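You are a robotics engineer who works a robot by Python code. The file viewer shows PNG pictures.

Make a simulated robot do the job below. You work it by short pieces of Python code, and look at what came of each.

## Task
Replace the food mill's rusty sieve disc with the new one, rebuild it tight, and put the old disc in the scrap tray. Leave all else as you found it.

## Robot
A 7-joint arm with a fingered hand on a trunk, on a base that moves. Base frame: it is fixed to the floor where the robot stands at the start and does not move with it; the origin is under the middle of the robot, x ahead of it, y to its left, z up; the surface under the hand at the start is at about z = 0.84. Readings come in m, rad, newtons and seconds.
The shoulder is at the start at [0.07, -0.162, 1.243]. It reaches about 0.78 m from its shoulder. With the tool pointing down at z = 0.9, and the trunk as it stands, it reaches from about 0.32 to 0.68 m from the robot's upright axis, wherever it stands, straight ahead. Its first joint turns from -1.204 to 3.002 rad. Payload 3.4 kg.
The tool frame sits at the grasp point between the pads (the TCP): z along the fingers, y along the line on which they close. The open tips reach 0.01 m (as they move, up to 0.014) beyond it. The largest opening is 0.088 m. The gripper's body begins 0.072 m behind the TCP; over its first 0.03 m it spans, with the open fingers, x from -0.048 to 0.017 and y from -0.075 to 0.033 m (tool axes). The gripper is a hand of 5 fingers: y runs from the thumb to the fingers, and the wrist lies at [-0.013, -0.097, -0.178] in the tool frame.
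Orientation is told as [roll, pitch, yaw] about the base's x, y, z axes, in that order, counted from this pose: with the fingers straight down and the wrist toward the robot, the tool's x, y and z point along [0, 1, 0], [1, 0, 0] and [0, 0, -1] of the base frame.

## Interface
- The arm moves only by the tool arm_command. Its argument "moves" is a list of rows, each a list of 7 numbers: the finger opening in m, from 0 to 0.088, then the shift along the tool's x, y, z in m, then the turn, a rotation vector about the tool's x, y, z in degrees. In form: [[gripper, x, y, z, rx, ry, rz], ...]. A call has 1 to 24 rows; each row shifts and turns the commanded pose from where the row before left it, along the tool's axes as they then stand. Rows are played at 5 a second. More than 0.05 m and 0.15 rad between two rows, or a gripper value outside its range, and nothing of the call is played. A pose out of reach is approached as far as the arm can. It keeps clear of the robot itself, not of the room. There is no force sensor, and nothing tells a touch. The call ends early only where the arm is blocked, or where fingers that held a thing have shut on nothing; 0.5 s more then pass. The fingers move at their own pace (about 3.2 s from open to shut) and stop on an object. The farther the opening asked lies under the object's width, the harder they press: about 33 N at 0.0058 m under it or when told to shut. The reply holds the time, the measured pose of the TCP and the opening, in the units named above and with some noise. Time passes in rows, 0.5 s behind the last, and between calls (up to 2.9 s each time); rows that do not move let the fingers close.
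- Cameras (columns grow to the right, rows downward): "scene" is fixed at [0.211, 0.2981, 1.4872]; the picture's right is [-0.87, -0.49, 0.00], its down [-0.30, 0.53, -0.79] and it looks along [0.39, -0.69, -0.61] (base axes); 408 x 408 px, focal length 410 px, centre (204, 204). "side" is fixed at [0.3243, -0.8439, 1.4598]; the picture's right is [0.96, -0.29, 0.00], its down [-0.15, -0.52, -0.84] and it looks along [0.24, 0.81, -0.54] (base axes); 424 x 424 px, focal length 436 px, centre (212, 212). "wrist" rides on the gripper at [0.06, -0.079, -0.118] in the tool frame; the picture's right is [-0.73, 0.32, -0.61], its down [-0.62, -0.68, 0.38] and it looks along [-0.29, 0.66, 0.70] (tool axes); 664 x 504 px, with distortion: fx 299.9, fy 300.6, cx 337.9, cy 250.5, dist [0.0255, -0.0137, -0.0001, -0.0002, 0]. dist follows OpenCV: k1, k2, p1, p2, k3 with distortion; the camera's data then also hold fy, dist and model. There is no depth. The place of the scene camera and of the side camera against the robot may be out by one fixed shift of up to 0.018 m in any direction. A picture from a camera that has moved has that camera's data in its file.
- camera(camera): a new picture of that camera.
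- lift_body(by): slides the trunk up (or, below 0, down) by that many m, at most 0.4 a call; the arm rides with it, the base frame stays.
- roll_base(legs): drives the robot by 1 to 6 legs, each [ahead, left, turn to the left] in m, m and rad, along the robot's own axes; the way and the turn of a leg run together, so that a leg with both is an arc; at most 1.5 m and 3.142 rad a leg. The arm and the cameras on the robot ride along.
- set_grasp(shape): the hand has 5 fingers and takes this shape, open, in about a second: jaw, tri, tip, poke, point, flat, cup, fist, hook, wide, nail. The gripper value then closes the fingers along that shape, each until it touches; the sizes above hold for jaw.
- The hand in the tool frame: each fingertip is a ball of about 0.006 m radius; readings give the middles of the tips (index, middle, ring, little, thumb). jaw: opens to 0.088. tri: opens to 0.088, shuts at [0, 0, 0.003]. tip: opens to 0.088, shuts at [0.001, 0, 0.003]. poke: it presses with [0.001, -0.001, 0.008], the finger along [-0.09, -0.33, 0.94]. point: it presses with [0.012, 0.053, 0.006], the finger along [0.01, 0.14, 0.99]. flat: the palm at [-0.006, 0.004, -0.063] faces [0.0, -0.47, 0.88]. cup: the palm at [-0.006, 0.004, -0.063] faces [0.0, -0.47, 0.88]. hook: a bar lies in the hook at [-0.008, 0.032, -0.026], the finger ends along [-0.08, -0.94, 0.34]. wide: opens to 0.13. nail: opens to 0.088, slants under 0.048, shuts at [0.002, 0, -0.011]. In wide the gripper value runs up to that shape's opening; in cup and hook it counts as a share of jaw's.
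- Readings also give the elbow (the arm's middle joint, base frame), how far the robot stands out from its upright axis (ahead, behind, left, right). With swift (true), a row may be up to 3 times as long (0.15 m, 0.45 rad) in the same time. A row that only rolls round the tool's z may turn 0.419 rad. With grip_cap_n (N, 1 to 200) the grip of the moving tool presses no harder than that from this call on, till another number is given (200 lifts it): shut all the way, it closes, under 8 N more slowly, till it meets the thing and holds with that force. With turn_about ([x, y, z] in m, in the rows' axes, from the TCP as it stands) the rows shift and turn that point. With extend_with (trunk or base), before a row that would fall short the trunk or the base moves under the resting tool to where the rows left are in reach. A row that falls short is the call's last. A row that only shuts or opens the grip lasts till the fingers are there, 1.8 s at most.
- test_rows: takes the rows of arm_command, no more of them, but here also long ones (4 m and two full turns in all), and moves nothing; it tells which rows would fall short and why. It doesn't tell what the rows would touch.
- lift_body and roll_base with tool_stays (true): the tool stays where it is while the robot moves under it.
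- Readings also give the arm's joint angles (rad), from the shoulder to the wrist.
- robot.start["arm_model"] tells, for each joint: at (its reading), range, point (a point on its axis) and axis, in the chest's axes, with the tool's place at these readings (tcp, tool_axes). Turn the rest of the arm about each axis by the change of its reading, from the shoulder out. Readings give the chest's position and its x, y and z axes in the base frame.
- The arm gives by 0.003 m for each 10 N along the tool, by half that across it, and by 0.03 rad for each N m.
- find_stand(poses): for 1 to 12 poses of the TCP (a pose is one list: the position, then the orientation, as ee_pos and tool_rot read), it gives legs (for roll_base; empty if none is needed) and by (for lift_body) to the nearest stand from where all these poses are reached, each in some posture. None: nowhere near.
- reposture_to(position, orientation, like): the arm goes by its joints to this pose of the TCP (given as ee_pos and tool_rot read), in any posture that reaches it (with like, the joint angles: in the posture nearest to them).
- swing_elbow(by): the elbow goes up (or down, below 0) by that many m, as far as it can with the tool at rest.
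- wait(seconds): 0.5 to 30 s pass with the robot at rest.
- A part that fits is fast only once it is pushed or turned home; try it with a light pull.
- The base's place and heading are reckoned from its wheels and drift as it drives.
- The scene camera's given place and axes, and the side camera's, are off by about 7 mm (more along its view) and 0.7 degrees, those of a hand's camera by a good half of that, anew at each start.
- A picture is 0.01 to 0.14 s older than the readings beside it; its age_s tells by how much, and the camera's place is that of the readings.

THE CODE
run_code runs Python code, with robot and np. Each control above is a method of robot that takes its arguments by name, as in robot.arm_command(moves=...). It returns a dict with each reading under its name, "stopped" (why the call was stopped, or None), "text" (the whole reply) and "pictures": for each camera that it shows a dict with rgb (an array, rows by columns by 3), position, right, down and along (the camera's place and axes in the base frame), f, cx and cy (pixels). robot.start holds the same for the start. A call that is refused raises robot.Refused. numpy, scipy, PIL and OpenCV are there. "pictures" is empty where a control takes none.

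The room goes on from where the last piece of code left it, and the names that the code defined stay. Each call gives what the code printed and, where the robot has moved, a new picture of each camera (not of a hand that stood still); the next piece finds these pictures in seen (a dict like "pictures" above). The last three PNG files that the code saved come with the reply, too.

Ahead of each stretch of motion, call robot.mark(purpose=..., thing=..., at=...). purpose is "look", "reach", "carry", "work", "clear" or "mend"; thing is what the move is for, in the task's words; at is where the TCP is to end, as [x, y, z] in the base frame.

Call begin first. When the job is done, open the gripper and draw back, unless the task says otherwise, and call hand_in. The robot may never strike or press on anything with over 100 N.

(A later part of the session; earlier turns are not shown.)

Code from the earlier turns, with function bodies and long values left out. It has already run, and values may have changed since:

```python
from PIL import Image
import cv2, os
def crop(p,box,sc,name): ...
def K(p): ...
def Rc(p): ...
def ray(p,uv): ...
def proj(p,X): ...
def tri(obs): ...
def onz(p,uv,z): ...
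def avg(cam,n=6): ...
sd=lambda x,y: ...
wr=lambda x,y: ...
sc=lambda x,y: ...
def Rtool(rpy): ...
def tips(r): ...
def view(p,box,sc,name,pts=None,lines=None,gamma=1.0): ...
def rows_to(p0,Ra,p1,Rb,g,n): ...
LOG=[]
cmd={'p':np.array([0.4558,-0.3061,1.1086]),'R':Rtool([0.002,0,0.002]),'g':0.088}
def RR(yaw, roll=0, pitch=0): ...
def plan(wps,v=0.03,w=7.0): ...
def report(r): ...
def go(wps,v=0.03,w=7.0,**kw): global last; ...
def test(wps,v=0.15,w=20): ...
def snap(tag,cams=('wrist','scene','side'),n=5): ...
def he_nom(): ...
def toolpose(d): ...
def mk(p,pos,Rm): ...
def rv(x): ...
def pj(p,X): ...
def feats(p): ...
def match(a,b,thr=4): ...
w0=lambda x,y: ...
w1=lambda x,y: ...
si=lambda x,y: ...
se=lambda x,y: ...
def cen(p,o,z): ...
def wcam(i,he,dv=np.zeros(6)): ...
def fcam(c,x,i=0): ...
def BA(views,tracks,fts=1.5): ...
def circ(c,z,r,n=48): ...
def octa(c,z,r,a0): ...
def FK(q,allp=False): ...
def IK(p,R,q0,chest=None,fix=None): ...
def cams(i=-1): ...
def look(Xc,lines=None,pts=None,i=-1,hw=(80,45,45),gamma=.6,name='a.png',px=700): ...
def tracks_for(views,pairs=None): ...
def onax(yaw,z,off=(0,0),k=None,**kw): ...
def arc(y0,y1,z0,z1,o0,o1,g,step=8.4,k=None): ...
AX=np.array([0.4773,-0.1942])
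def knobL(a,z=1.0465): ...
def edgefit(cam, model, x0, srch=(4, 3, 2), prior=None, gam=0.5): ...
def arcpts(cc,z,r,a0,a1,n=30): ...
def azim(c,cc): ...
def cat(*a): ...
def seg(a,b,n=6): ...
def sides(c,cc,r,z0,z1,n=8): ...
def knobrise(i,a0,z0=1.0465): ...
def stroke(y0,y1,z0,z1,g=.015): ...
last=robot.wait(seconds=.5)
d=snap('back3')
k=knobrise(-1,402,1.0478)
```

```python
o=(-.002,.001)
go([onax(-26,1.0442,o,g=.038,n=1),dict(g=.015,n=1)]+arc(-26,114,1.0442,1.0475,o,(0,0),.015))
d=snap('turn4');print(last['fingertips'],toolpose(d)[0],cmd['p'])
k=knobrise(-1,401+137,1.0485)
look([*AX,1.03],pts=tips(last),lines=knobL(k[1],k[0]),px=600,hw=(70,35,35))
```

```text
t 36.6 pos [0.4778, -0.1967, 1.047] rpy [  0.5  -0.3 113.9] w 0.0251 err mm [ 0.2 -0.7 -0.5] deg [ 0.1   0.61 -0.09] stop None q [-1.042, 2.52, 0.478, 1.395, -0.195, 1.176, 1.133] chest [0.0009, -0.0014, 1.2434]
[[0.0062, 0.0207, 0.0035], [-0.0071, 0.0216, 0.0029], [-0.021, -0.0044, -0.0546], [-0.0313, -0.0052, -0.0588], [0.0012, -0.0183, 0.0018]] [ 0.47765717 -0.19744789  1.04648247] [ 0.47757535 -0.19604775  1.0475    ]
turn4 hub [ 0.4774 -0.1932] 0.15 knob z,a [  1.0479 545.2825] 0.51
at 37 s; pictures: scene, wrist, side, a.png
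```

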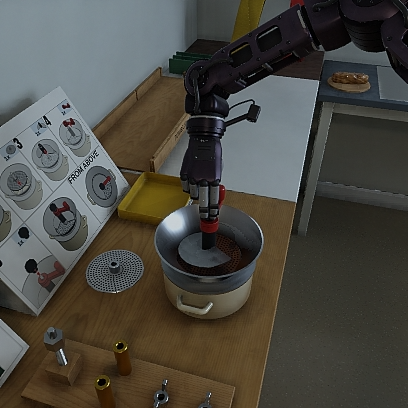

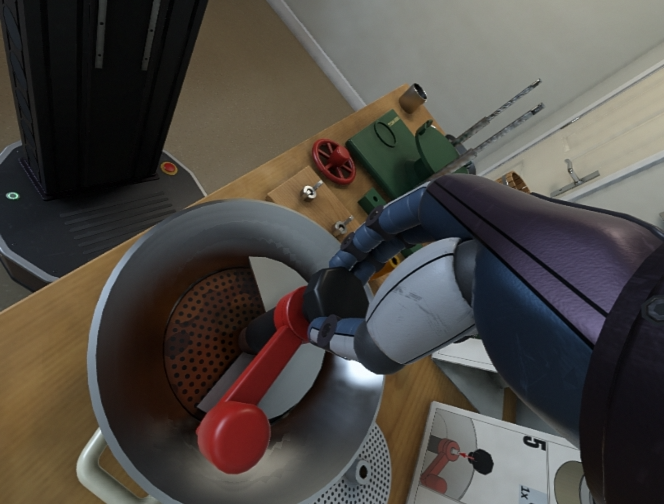

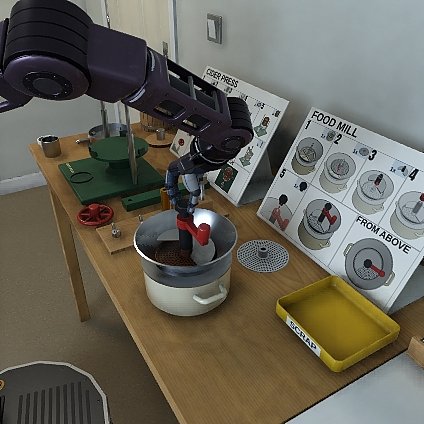

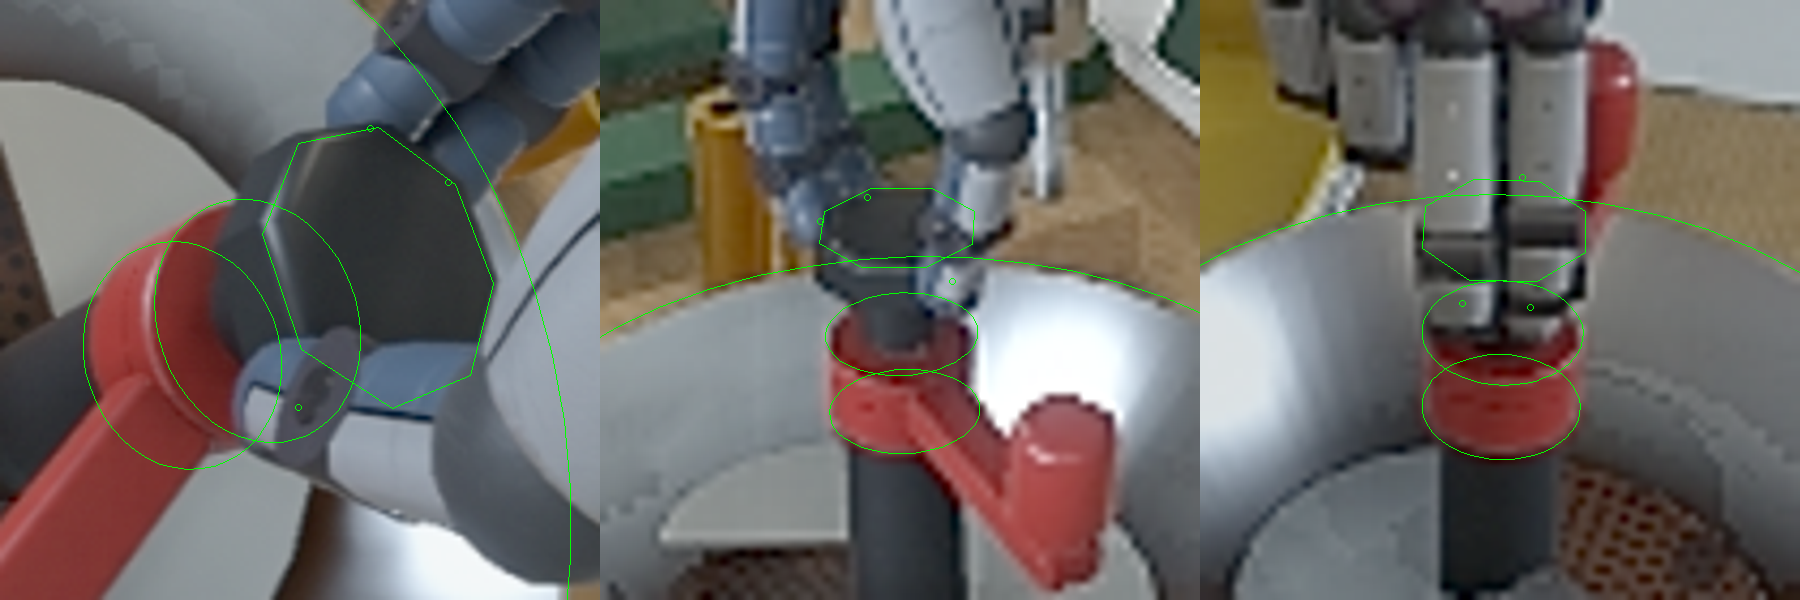

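```python
robot.mark(purpose='carry',thing="food mill's black knob (lift off the post)",at=[*AX,1.08])
go([dict(d=[0,0,.004],n=3)])
d=snap('pull3');print(last['fingertips'],toolpose(d)[0],cmd['p'])
look([*AX,1.03],pts=tips(last),lines=knobL(540,1.048),px=600,hw=(70,35,35))
```

```text
t 37.4 pos [0.4776, -0.1969, 1.0474] rpy [  0.5  -0.2 114.3] w 0.025 err mm [ 0.  -0.9 -4.1] deg [-0.03  0.49  0.31] stop None q [-1.037, 2.52, 0.476, 1.401, -0.199, 1.175, 1.133] chest [0.0019, -0.0024, 1.2449]
[[0.0062, 0.0207, 0.0035], [-0.0047, 0.0225, 0.0027], [-0.021, -0.0044, -0.0546], [-0.0313, -0.0052, -0.0588], [-0.0003, -0.0174, 0.0021]] [ 0.47711414 -0.19737295  1.04704616] [ 0.47757535 -0.19604775  1.0515    ]
at 37 s; pictures: scene, wrist, side, a.png
```

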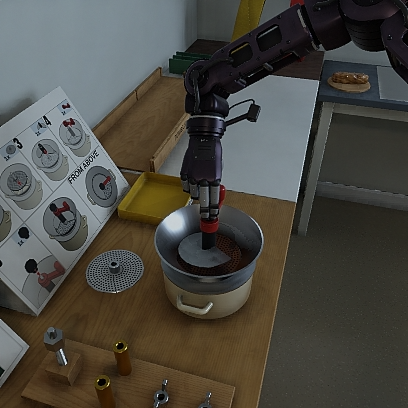

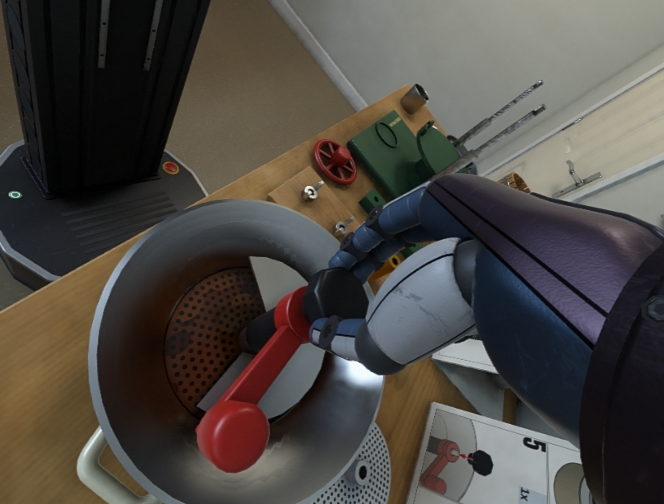

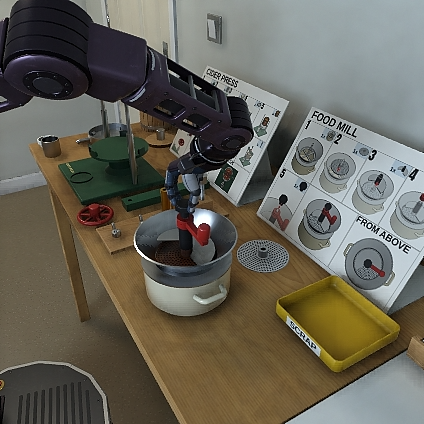

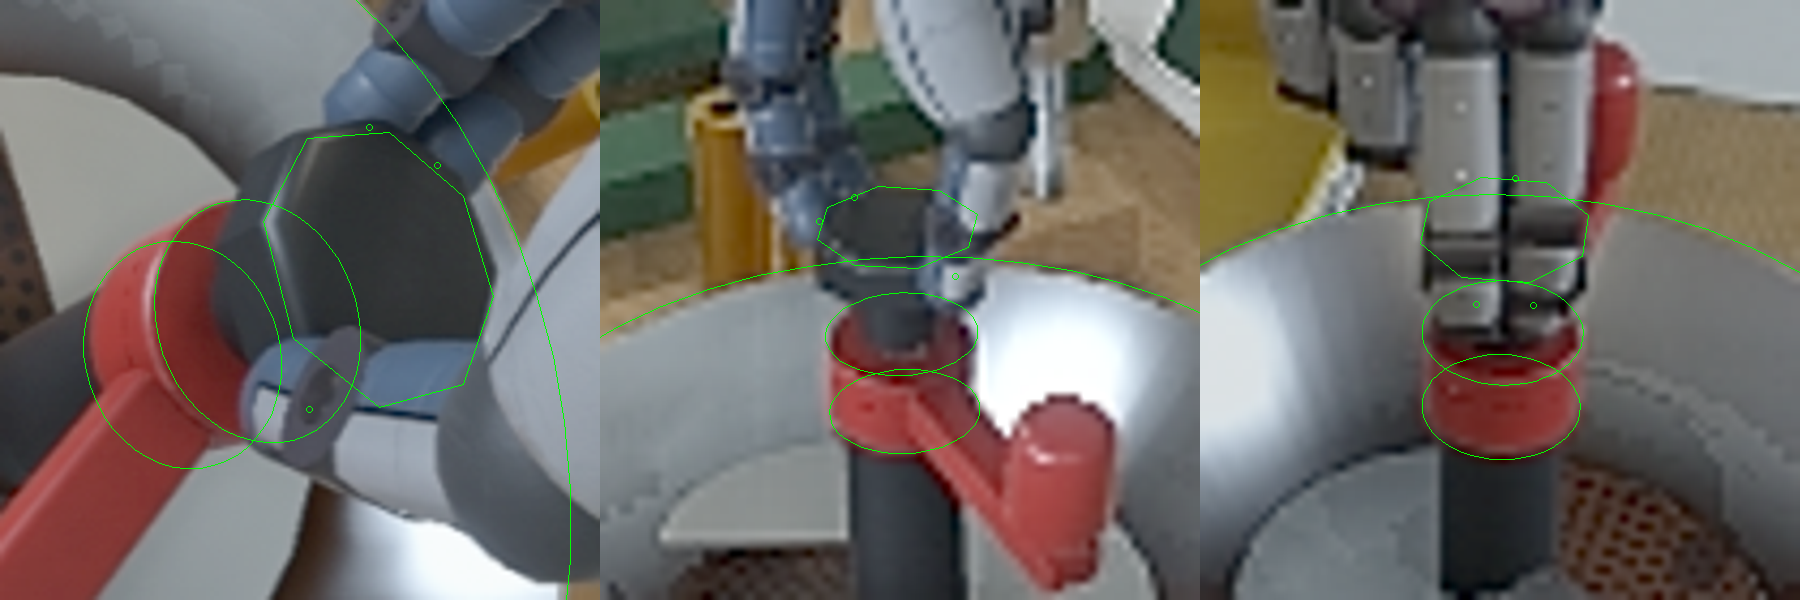

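```python
robot.mark(purpose='work',thing="food mill's black knob (unscrew)",at=[*AX,1.047])
def stroke(y0,y1,z0,z1,lift=0,g=.015,dz=0):
    go([dict(d=[0,0,dz],n=1),dict(g=.048,n=1),dict(R=RR(y0),n=8)] if dz else [dict(g=.048,n=1),dict(R=RR(y0),n=8)])
    d=snap('back',('wrist',),3);e=toolpose(d)[0]-cmd['p'];o=-e[:2]
    A=arc(y0,y1,z0-e[2],z1,o,(0,0),g)
    for j,f in((-3,1/3),(-2,2/3),(-1,1)): A[j]['p'][2]+=lift*f
    go([onax(y0,z0-e[2],o,g=.038,n=1),dict(g=g,n=1)]+A)
    d=snap('turn');print(last['fingertips'],toolpose(d)[0],cmd['p'])
stroke(-21,114,1.0455,1.046,.004,dz=-.0045)
k=knobrise(-2,540,1.048)
look([*AX,1.03],pts=tips(last),lines=knobL(540+135,1.0485),px=600,hw=(70,35,35))
```

```text
t 40.7 pos [0.48, -0.1971, 1.0473] rpy [ -0.1  -0.2 -21.4] w 0.0481 err mm [ 2.4 -1.1  0.3] deg [-0.17 -0.12 -0.43] stop None q [-0.855, 2.459, 0.553, 2.192, 0.995, -1.009, 2.004] chest [0.0018, -0.0027, 1.2446]
t 45.3 pos [0.4745, -0.1954, 1.0461] rpy [  0.7  -0.2 113.7] w 0.0219 err mm [-3.1  0.6 -3.9] deg [-0.09  0.77 -0.27] stop None q [-1.045, 2.505, 0.504, 1.408, -0.225, 1.175, 1.162] chest [-0.0007, -0.0012, 1.2447]
[[0.003, 0.0195, 0.0038], [-0.0076, 0.0204, 0.0037], [-0.0207, -0.0034, -0.0553], [-0.0309, -0.0045, -0.0598], [-0.0047, -0.02, 0.0021]] [ 0.47502522 -0.19617689  1.04668993] [ 0.47757535 -0.19604775  1.05      ]
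back hub [ 0.4778 -0.1946] 0.1 knob z,a [  1.0473 545.7241] 0.19
at 45 s; pictures: scene, wrist, side, a.png
```

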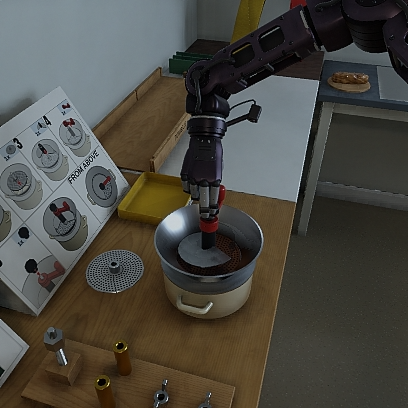

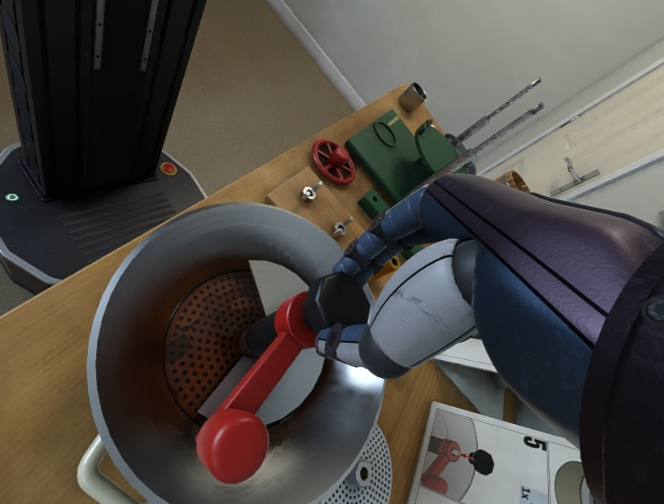

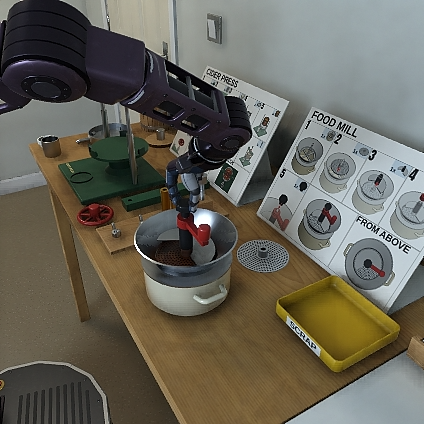

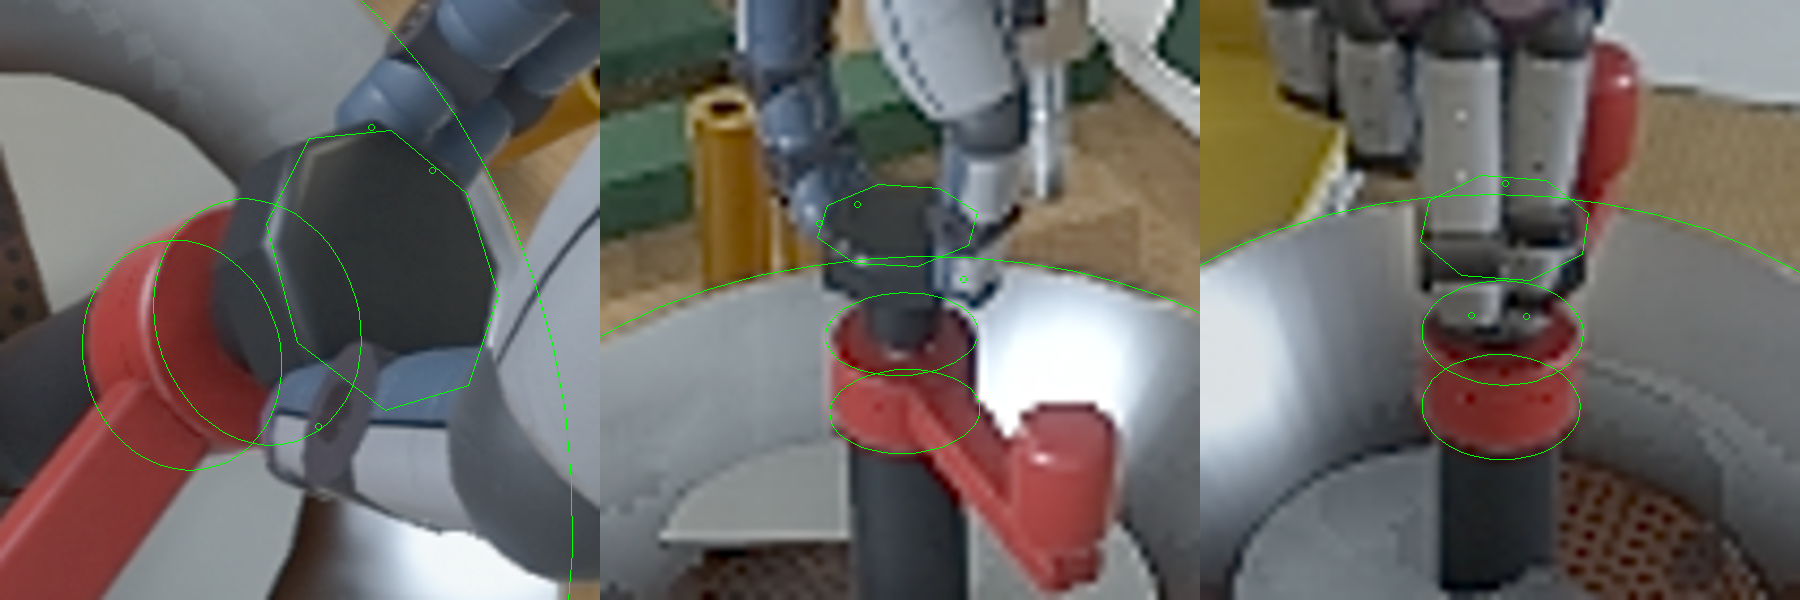

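```python
def rimfit(i,which=('side','scene'),x0=None):
    c=cams(i);return edgefit([c[k] for k in which],lambda x,c:arcpts(x,x[2],x[3],azim(c,AX)+70,azim(c,AX)+290,80),[*AX,.98,.098] if x0 is None else x0,srch=(2.5,2,1.5),prior=np.array([1,1,1e-5,1e-5]))
def shift(i,j,cam,box):
    a=cv2.cvtColor(LOG[i][cam]['rgb'],cv2.COLOR_RGB2GRAY).astype(np.float32);b=cv2.cvtColor(LOG[j][cam]['rgb'],cv2.COLOR_RGB2GRAY).astype(np.float32)
    M=np.array([[1,0,box[0]],[0,1,box[1]]],np.float32)
    cc,M=cv2.findTransformECC(a[box[1]:box[3],box[0]:box[2]],b,M,cv2.MOTION_TRANSLATION,(3,100,1e-6),None,3);return M[:,2]-box[:2]
def potshift(j):
    A=[];b=[]
    for cam,box,Xp in(('side',(140,270,236,320),[*AX,.92]),('scene',(158,272,260,324),[*AX,.92])):
        c=cams(0)[cam];u=pj(c,np.array(Xp)+np.array([[0,0,0],[.001,0,0],[0,.001,0]]));A.append((u[1:]-u[0]).T);b.append(shift(0,j,cam,box))
    return np.linalg.lstsq(np.vstack(A),np.concatenate(b),rcond=None)[0].round(2),np.round(b,2).tolist()
for j,d in enumerate(LOG):
    if 'side' in d: print(j,d['tag'],potshift(j))
k=knobrise(-1,683,1.048)
```

```text
0 start (array([0.02, 0.03]), [[0.0, 0.0], [-0.03, 0.01]])
1 overknob (array([0.  , 0.07]), [[-0.01, -0.0], [-0.03, 0.03]])
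2 atknob (array([-0.  ,  0.05]), [[-0.01, -0.0], [-0.02, 0.03]])
3 atknob2 (array([0.01, 0.03]), [[0.0, 0.0], [-0.02, 0.02]])
4 gripknob (array([-0.01,  0.01]), [[-0.0, 0.01], [-0.0, 0.01]])
5 turn1a (array([-0.01,  0.03]), [[-0.02, -0.01], [-0.01, 0.0]])
6 turn1b (array([-0.  ,  0.04]), [[-0.02, -0.0], [-0.02, 0.01]])
7 back1 (array([-0.02,  0.07]), [[-0.0, -0.0], [-0.01, 0.05]])
8 turn2 (array([0.01, 0.03]), [[-0.0, -0.0], [-0.02, 0.01]])
10 turn (array([0.04, 0.  ]), [[0.03, 0.02], [-0.03, 0.01]])
11 pull (array([0.04, 0.  ]), [[0.02, 0.02], [-0.03, 0.01]])
12 pull2 (array([0.03, 0.01]), [[0.02, 0.01], [-0.02, 0.02]])
13 back3 (array([0.02, 0.05]), [[0.02, 0.01], [-0.02, 0.04]])
14 turn4 (array([ 0.03, -0.01]), [[0.03, 0.02], [-0.01, 0.01]])
15 pull3 (array([ 0.01, -0.02]), [[0.01, 0.01], [-0.0, 0.0]])
17 turn (array([ 0.36, -0.31]), [[0.19, -0.09], [-0.03, -0.28]])
turn hub [ 0.4773 -0.1932] 0.13 knob z,a [  1.0479 683.5084] 0.25
at 45 s; pictures: none, as the robot has not moved
```

```python
stroke(-14,116,1.0458,1.0465,.0025,dz=-.0035)
k=knobrise(-2,683,1.048);print(potshift(len(LOG)-1))
look([*AX,1.03],pts=tips(last),lines=knobL(683+130,1.0485),px=600,hw=(70,35,35))
```

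```text
t 48.6 pos [0.4798, -0.1976, 1.0484] rpy [ -0.1  -0.1 -14.5] w 0.0478 err mm [ 2.2 -1.6  1.9] deg [-0.07 -0.04 -0.5 ] stop None q [-0.785, 2.485, 0.447, 2.196, 0.951, -0.855, 1.948] chest [0.0008, -0.0027, 1.2427]
t 53.3 pos [0.4777, -0.1977, 1.0484] rpy [  0.5  -0.2 116. ] w 0.0205 err mm [ 0.1 -1.7 -0.6] deg [-0.02  0.56  0.02] stop None q [-1.04, 2.532, 0.482, 1.382, -0.201, 1.204, 1.114] chest [0.0, -0.0005, 1.2429]
[[0.0121, 0.0173, 0.0023], [-0.0035, 0.0215, 0.0042], [-0.0215, -0.0026, -0.0551], [-0.0309, -0.0051, -0.059], [0.0024, -0.0193, 0.0023]] [ 0.47831914 -0.19692049  1.04860885] [ 0.47763967 -0.19603701  1.049     ]
back hub [ 0.4776 -0.1946] 0.12 knob z,a [  1.0478 679.528 ] 0.12
(array([ 0.17, -1.04]), [[0.15, 0.21], [0.18, -0.48]])
at 53 s; pictures: scene, wrist, side, a.png
```

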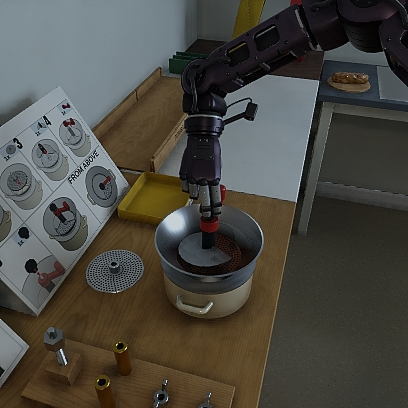

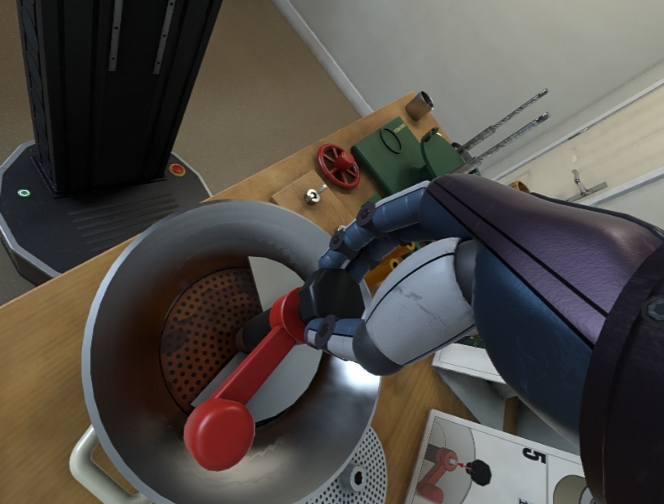

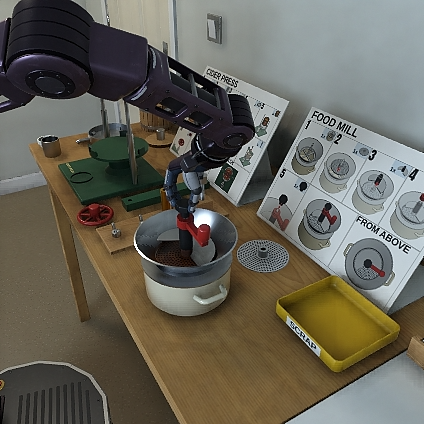

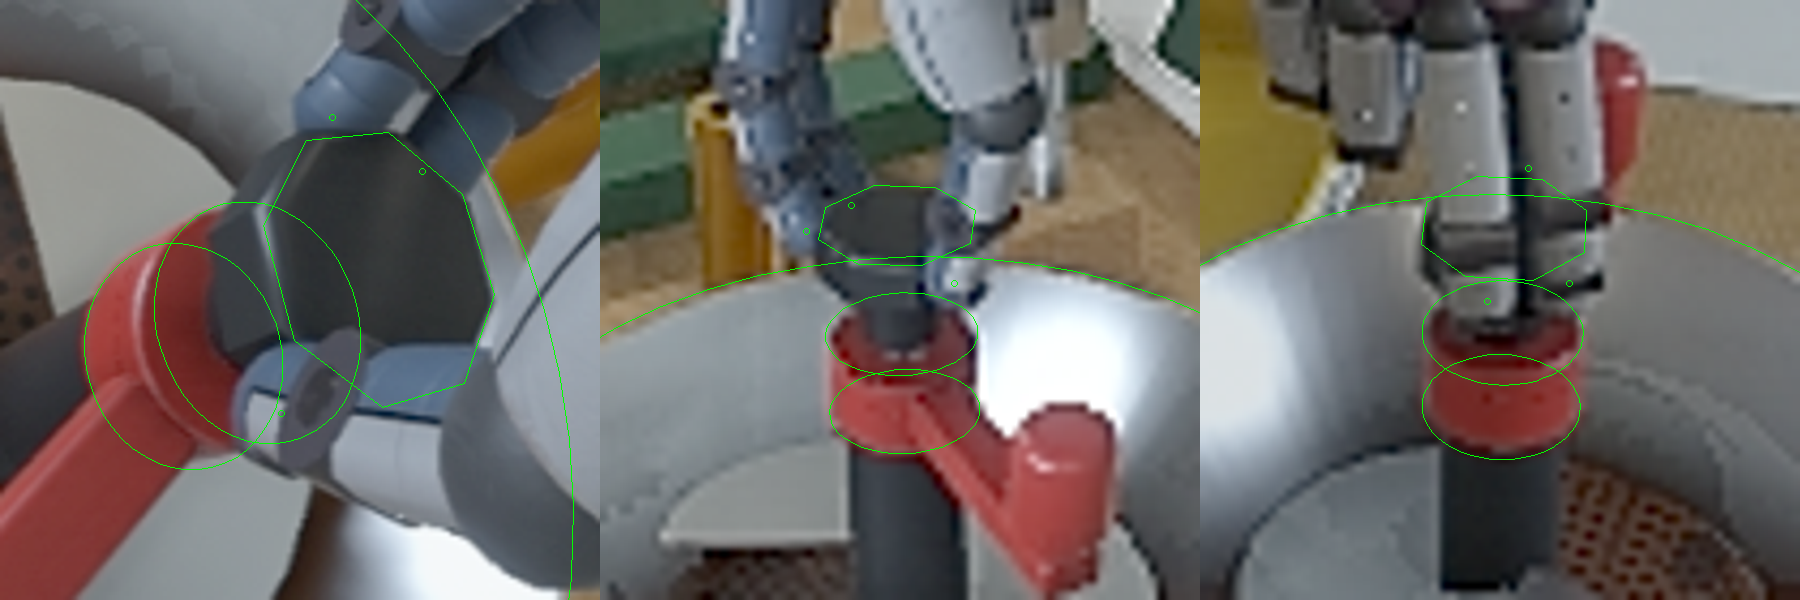

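```python
def knob3(i,a0,z0):
    c=cams(i)['wrist'];az=azim(c,AX)
    xy,e1=edgefit(c,lambda x,c:cat(sides(c,x,.0125,.97,.99),arcpts(x,.98,.098,az+60,az+130,20),arcpts(x,.98,.098,az-130,az-75,20)),AX)
    ks=[k for k in range(8) if np.cos(np.radians(a0+45*k+22.5-az))<-.1]
    def m(x,c):
        o=octa(xy+x[2]*np.array([-np.sin(np.radians(az)),np.cos(np.radians(az))]),x[0],.0176,x[1]);return cat(*[seg(o[k],o[k+1]) for k in ks])
    k,e2=edgefit(c,m,[z0,a0,0],prior=np.array([1,100,.002]));print(i,LOG[i]['tag'],'axis',xy.round(4),e1,'knob z,a,side',k.round(4),e2,'tcp z',c['tp'][2].round(4));return xy,k
np.set_printoptions(suppress=True)
for i,a,z in((2,13,1.046),(7,136,1.0465),(13,401,1.0473),(16,545,1.0478),(17,683,1.048),(18,680,1.048),(19,810,1.049)): xy,k=knob3(i,a,z)
view(cams()['wrist'],(240,225,410,385),6,'a.png',tips(last),lines=[octa(xy,k[0],.0176,k[1])],gamma=.5)
ims=[view(cams(i)['side'],(168,195,204,240),12,None,gamma=.6) for i in(1,13,17,19)]
def hcat(ims,name):
    im=Image.new('RGB',(sum(m.width for m in ims),max(m.height for m in ims)));x=0
    for m in ims: im.paste(m,(x,0));x+=m.width
    im.save(name)
hcat(ims,'b.png')
```

```text
2 atknob axis [ 0.4747 -0.1909] 0.23 knob z,a,side [ 1.0509 12.6166  0.0001] 0.07 tcp z 1.0453
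7 back1 axis [ 0.4744 -0.1907] 0.15 knob z,a,side [  1.051  136.1657   0.0001] 0.27 tcp z 1.0436
13 back3 axis [ 0.4749 -0.1911] 0.1 knob z,a,side [  1.0477 403.3729  -0.0009] 0.12 tcp z 1.0463
16 back axis [ 0.4748 -0.1902] 0.21 knob z,a,side [  1.0476 536.8252   0.0024] 0.03 tcp z 1.0474
17 turn axis [ 0.4763 -0.1952] 0.27 knob z,a,side [  1.0499 683.7698   0.0004] 0.08 tcp z 1.0467
18 back axis [ 0.4768 -0.1931] 0.06 knob z,a,side [  1.0495 679.7505   0.0004] 0.14 tcp z 1.0487
19 turn axis [ 0.4766 -0.195 ] 0.16 knob z,a,side [  1.0492 806.0382   0.0002] 0.2 tcp z 1.0486
at 53 s; pictures: a.png, b.png
```

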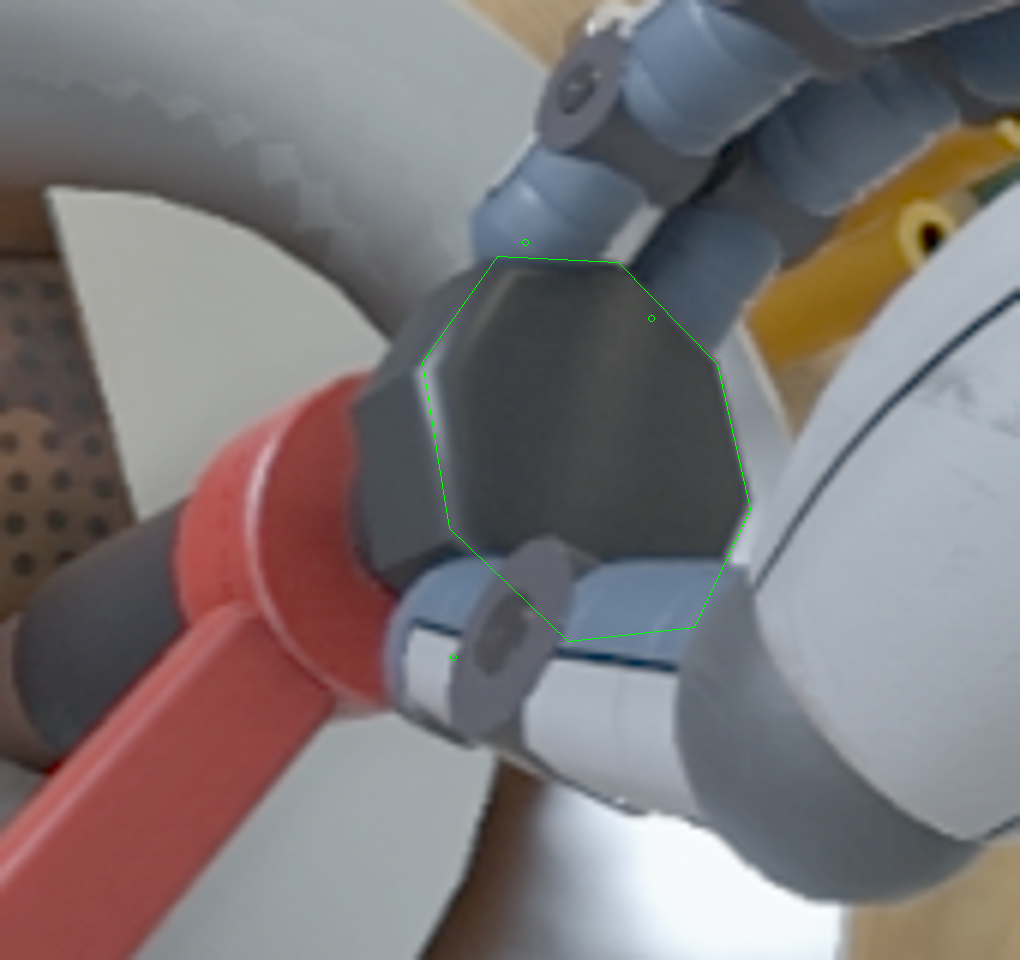

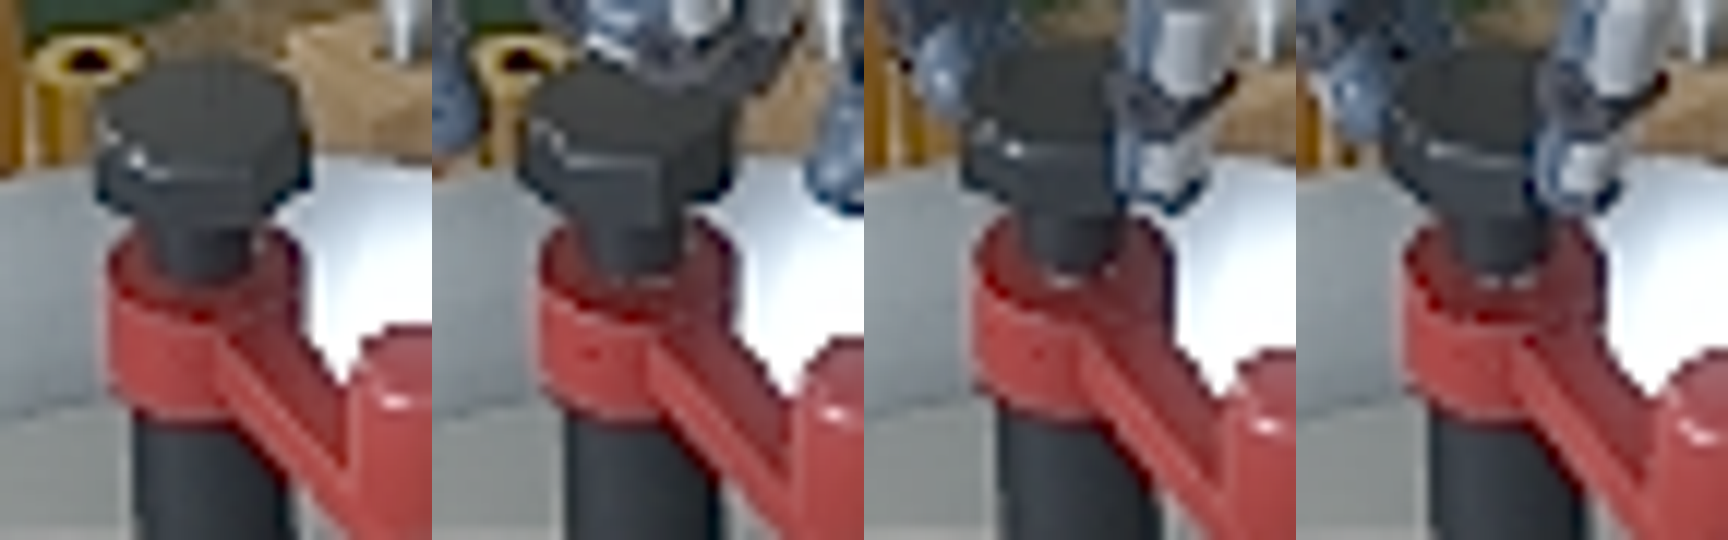

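```python
robot.mark(purpose='carry',thing="food mill's black knob (lift off the post)",at=[*AX,1.08])
go([dict(d=[0,0,.003],n=3)])
d=snap('pull4');print(last['fingertips'],toolpose(d)[0],cmd['p'],potshift(len(LOG)-1))
xy,k=knob3(-1,806,1.050)
hcat([view(cams(i)['side'],(168,195,204,240),12,None,gamma=.6) for i in(19,20)]+[view(cams()['wrist'],(240,225,410,385),3.4,None,tips(last),lines=[octa(xy,k[0],.0176,k[1])],gamma=.5)],'b.png')
```

```text
t 54.2 pos [0.4777, -0.1964, 1.048] rpy [  0.6  -0.1 116.3] w 0.0203 err mm [ 0.1 -0.4 -4. ] deg [-0.15  0.56  0.25] stop None q [-1.04, 2.534, 0.48, 1.379, -0.202, 1.21, 1.114] chest [0.0005, -0.0007, 1.2429]
[[0.0121, 0.0173, 0.0023], [-0.0035, 0.0215, 0.0042], [-0.0215, -0.0026, -0.0551], [-0.0309, -0.0051, -0.059], [0.0024, -0.0193, 0.0023]] [ 0.47894678 -0.19650189  1.04858416] [ 0.47763967 -0.19603701  1.052     ] (array([ 0.27, -1.7 ]), [[0.23, 0.32], [0.31, -0.82]])
-1 pull4 axis [ 0.477  -0.1946] 0.32 knob z,a,side [  1.0489 806.6717   0.0002] 0.15 tcp z 1.0486
at 54 s; pictures: scene, wrist, side, b.png
```

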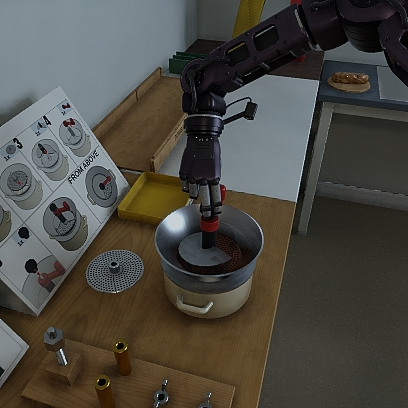

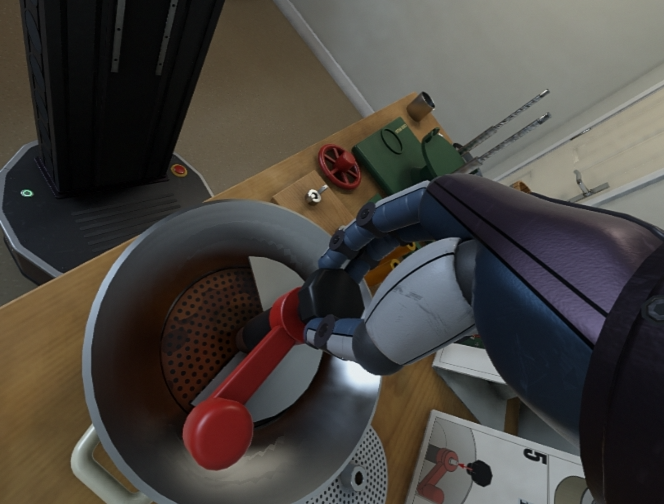

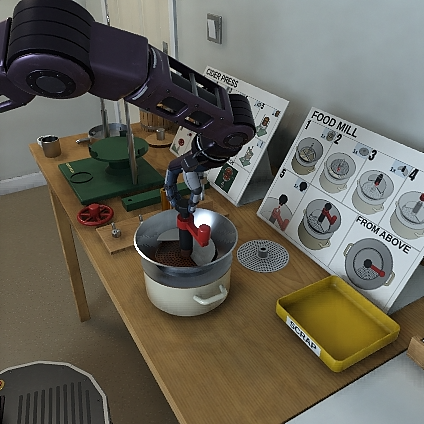

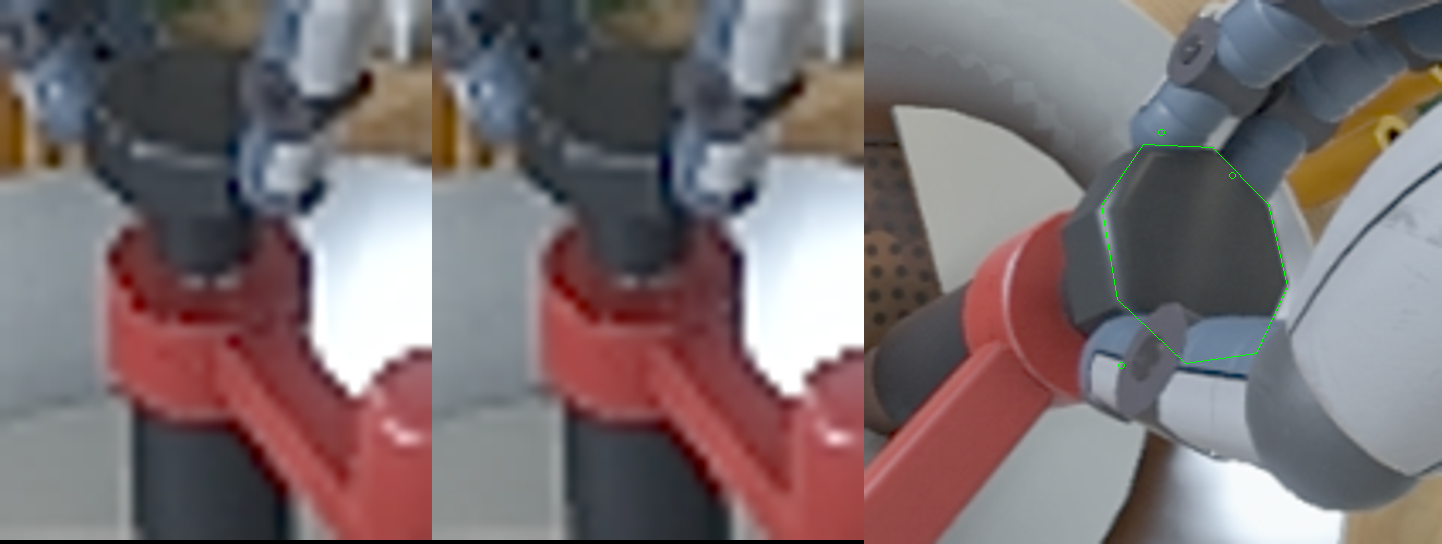

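```python
robot.mark(purpose='work',thing="food mill's black knob (unscrew)",at=[*AX,1.047])
go([dict(d=[0,0,-.004],n=1),dict(g=.048,n=1),dict(R=RR(-26),n=8)])
d=snap('back6');print(potshift(len(LOG)-1))
V=[0,1,2,5,7,13,16,18,21];tr=tracks_for(V);x2,C2,X2=BA(V,tr)
```

```text
t 57.9 pos [0.4791, -0.1976, 1.0504] rpy [  0.1  -0.2 -26.1] w 0.048 err mm [ 1.5 -1.6  2.4] deg [ 0.03 -0.2  -0.07] stop None q [-0.873, 2.459, 0.595, 2.183, 1.038, -1.079, 2.044] chest [0.0009, -0.0022, 1.2445]
(array([-0.02, -0.1 ]), [[0.03, 0.05], [0.05, 0.01]])
rms 0.6 278
[[  0.5  -3.3   2.3   1.4   1.9   1.4]
 [  3.8  -7.9  -3.3   1.7  -1.7  -5.5]
 [  9.3 -13.1  -6.2   5.4  11.1   0. ]
 [  0.   -0.1  -0.1   0.1  -0.1   0. ]
 [  0.1   0.1   0.2  -0.4  -1.1   0.4]
 [ -0.2  -0.4  -0.3  -1.3   0.6   0.2]
 [ -0.1  -0.   -0.1  -0.1   0.6  -0.3]
 [  0.5   0.1  -0.1   0.5   1.5   0.6]
 [  0.1   0.2   0.1   1.   -1.   -0.7]
 [ -0.2   0.1   0.1   0.9  -0.4   0.2]
 [  0.    0.    0.2  -0.6  -0.8  -0.1]
 [ -0.2  -0.   -0.   -0.5   0.4  -0.3]]
sd [0.6 0.7 0.7 1.8 1.6 3. ]
a [ 0.7641 -0.0222  0.9096] [(-0.2, 0.1), (0.1, -0.0), (0.2, -0.2), (0.1, 0.2)]
b [ 0.7984 -0.0507  0.9559] [(-0.2, 0.3), (-0.1, -0.4), (0.1, 0.2), (0.1, -0.2)]
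c [ 0.8236 -0.2926  0.9041] [(0.1, -0.1), (-0.0, -0.2), (-0.1, 0.3), (0.2, 0.0)]
d [ 0.8148 -0.1392  0.9497] [(0.1, 0.3), (0.1, -0.1), (0.1, -0.4), (0.1, 0.4)]
e [ 0.959  -0.3475  1.1076] [(0.1, -0.3), (-0.2, 0.4), (-0.0, -0.1)]
f [0.7168 0.0261 0.8467] [(-0.1, 0.2), (0.2, 0.1), (-0.2, -0.0), (-0.3, -0.1)]
newhub [ 0.6666 -0.1362  0.8615] [(0.1, 0.1), (0.0, -0.1), (-0.0, 0.1)]
bladec [ 0.4238 -0.178   0.9656] [(-0.0, 0.0), (-0.2, -0.1), (-0.2, 0.3), (-0.1, -0.5)]
handle [ 0.493  -0.2614  1.0422] [(0.2, 0.1), (-0.1, -0.3), (-0.2, 0.4)]
knob [ 0.4771 -0.1942  1.0465] [(-0.1, 0.2), (0.1, -0.3), (-0.4, 0.1), (-0.1, 0.0)]
at 58 s; pictures: scene, wrist, side
```

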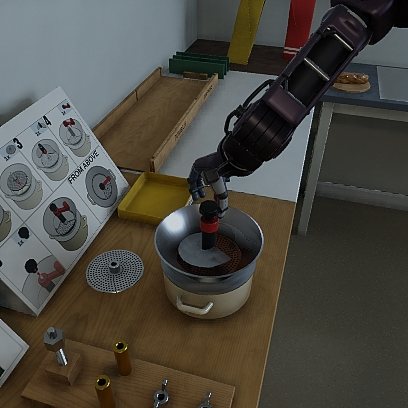

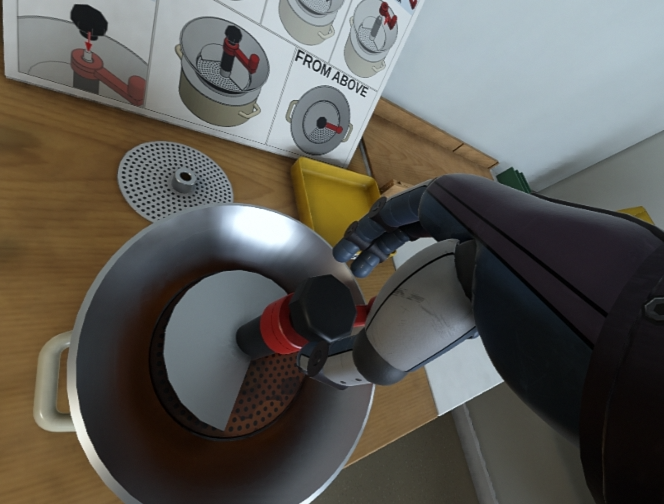

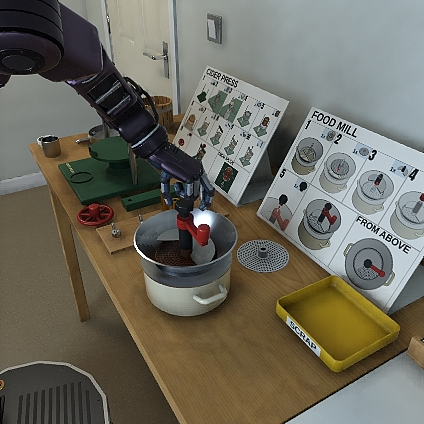

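```python
ims=[]
for i,a,z,sh in((2,13,1.0463,(0,0)),(7,136,1.0467,(0,0)),(13,401,1.0477,(0,0)),(16,543,1.0482,(0,0)),(18,680,1.0486,(.1,-.5)),(21,806,1.049,potshift(21)[0])):
    c=C2[i];az=azim(c,AX);xy=X2[9][:2]+np.array(sh)/1000
    ks=[k for k in range(8) if np.cos(np.radians(a+45*k+22.5-az))<-.1]
    sv=np.array([-np.sin(np.radians(az)),np.cos(np.radians(az))])
    def m(x,c):
        o=octa(xy+x[2]*sv,x[0],.0176,x[1]);return cat(*[seg(o[k],o[k+1]) for k in ks])
    k,e2=edgefit(c,m,[z,a,0],prior=np.array([1,100,.002]),srch=(3,2,1.5))
    rr,e=edgefit(c,lambda x,c:arcpts(x,.9795,.098,az+70,az+200,60),xy,srch=(2,1.5,1.5))
    print(i,k.round(4),e2,rr.round(4),e)
    ims.append(view(c,(255,255,385,365),4,None,lines=[octa(xy,k[0],.0176,k[1])],gamma=.5))
hcat(ims[:3],'a.png');hcat(ims[3:],'b.png')
```

```text
2 [ 1.0466 13.025  -0.0004] 0.16 [ 0.4773 -0.1946] 0.11
7 [  1.0466 136.5585  -0.0003] 0.15 [ 0.477 -0.194] 0.12
13 [  1.0482 403.1048   0.0002] 0.13 [ 0.4753 -0.1932] 0.17
16 [  1.0478 545.9916  -0.0002] 0.12 [ 0.4774 -0.1939] 0.02
18 [  1.0479 679.6576  -0.0003] 0.13 [ 0.4771 -0.194 ] 0.11
21 [  1.0495 807.4074   0.0003] 0.14 [ 0.4769 -0.1948] 0.04
at 58 s; pictures: a.png, b.png
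```

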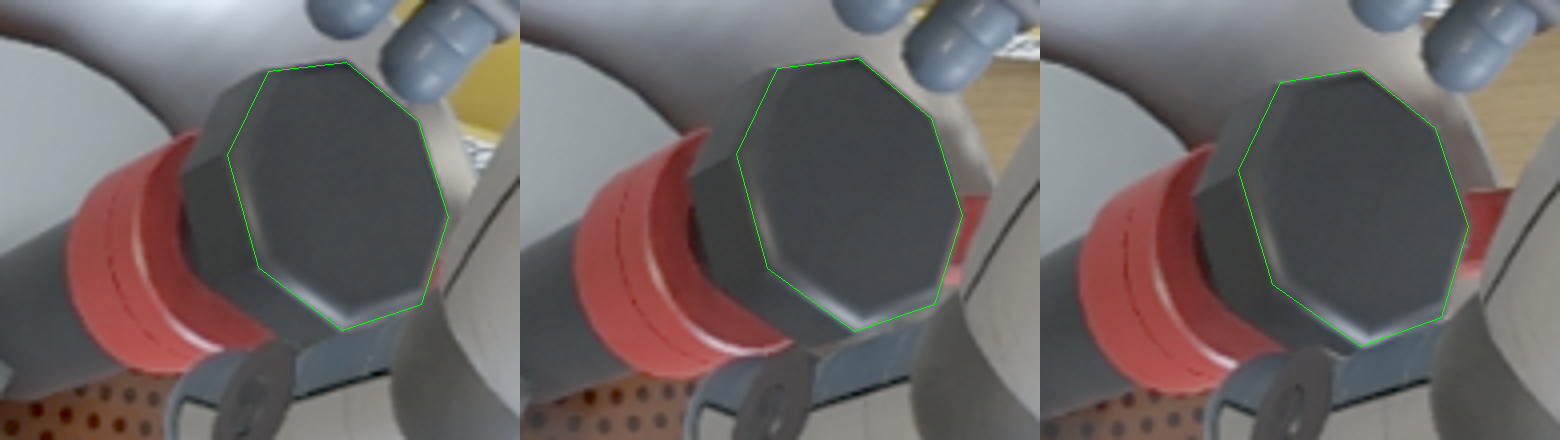

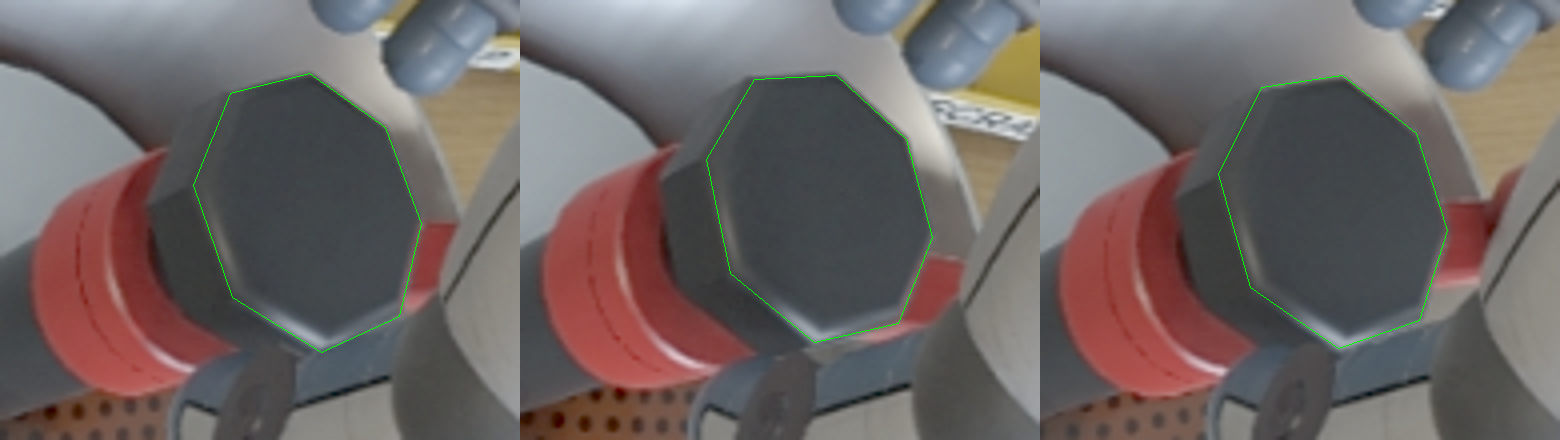

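```python
xc=x2.copy();AX=np.array([0.4771,-0.1943])
cmd['p']=cmd['p']+[.0017,-.001,.0008]
def turn(y0,y1,z0,z1,lift=0,g=.015):
    e=toolpose(LOG[-1])[0]-cmd['p'];o=-e[:2]
    A=arc(y0,y1,z0-e[2],z1-e[2]*.4,o,o*.4,g)
    for j,f in((-3,1/3),(-2,2/3),(-1,1)): A[j]['p'][2]+=lift*f
    go([onax(y0,z0-e[2],o,g=.038,n=1),dict(g=g,n=1)]+A)
    d=snap('turn');print(last['fingertips'],toolpose(d)[0],cmd['p'],potshift(len(LOG)-1))
def back(y0,dz=0):
    go(([dict(d=[0,0,dz],n=1)] if dz else [])+[dict(g=.048,n=1),dict(R=RR(y0),n=8)]);snap('back',n=3)
def knob4(i,a,z):
    c=cams(i)['wrist'];az=azim(c,AX)
    xy,e=edgefit(c,lambda x,c:cat(arcpts(x,.9795,.098,az+60,az+140,30),arcpts(x,.9795,.098,az-140,az-60,30)),AX,srch=(2,1.5,1.5),prior=np.array([.0002,.0002]))
    ks=[k for k in range(8) if np.cos(np.radians(a+45*k+22.5-az))<-.1]
    sv=np.array([-np.sin(np.radians(az)),np.cos(np.radians(az))])
    def m(x,c):
        o=octa(xy+x[2]*sv,x[0],.0176,x[1]);return cat(*[seg(o[k],o[k+1]) for k in ks])
    k,e2=edgefit(c,m,[z,a,0],prior=np.array([1,100,.002]),srch=(4,3,2,1.5));print('axis',xy.round(4),'knob',k.round(4),e2)
    return k
turn(-25,116,1.046,1.0465,.0025)
k=knob4(-1,807+140,1.050)
look([*AX,1.03],pts=tips(last),lines=knobL(k[1],k[0])[:1],px=600,hw=(70,30,30))
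```

```text
t 62.6 pos [0.4764, -0.1968, 1.0467] rpy [  0.4  -0.1 115.6] w 0.0246 err mm [-1.1 -1.1 -1.4] deg [-0.12  0.39 -0.38] stop None q [-1.038, 2.532, 0.471, 1.389, -0.194, 1.192, 1.11] chest [0.0004, -0.0009, 1.2434]
[[0.0094, 0.0192, 0.0029], [-0.0064, 0.0218, 0.0031], [-0.0212, -0.0041, -0.0557], [-0.0311, -0.0028, -0.0601], [-0.0007, -0.0186, 0.0021]] [ 0.47696141 -0.19679043  1.0471711 ] [ 0.47749181 -0.19568357  1.0481008 ] (array([-0.01, -0.12]), [[0.03, 0.05], [0.05, -0.01]])
axis [ 0.4768 -0.1943] knob [  1.0499 950.4178  -0.0005] 0.12
at 63 s; pictures: scene, wrist, side, a.png
```

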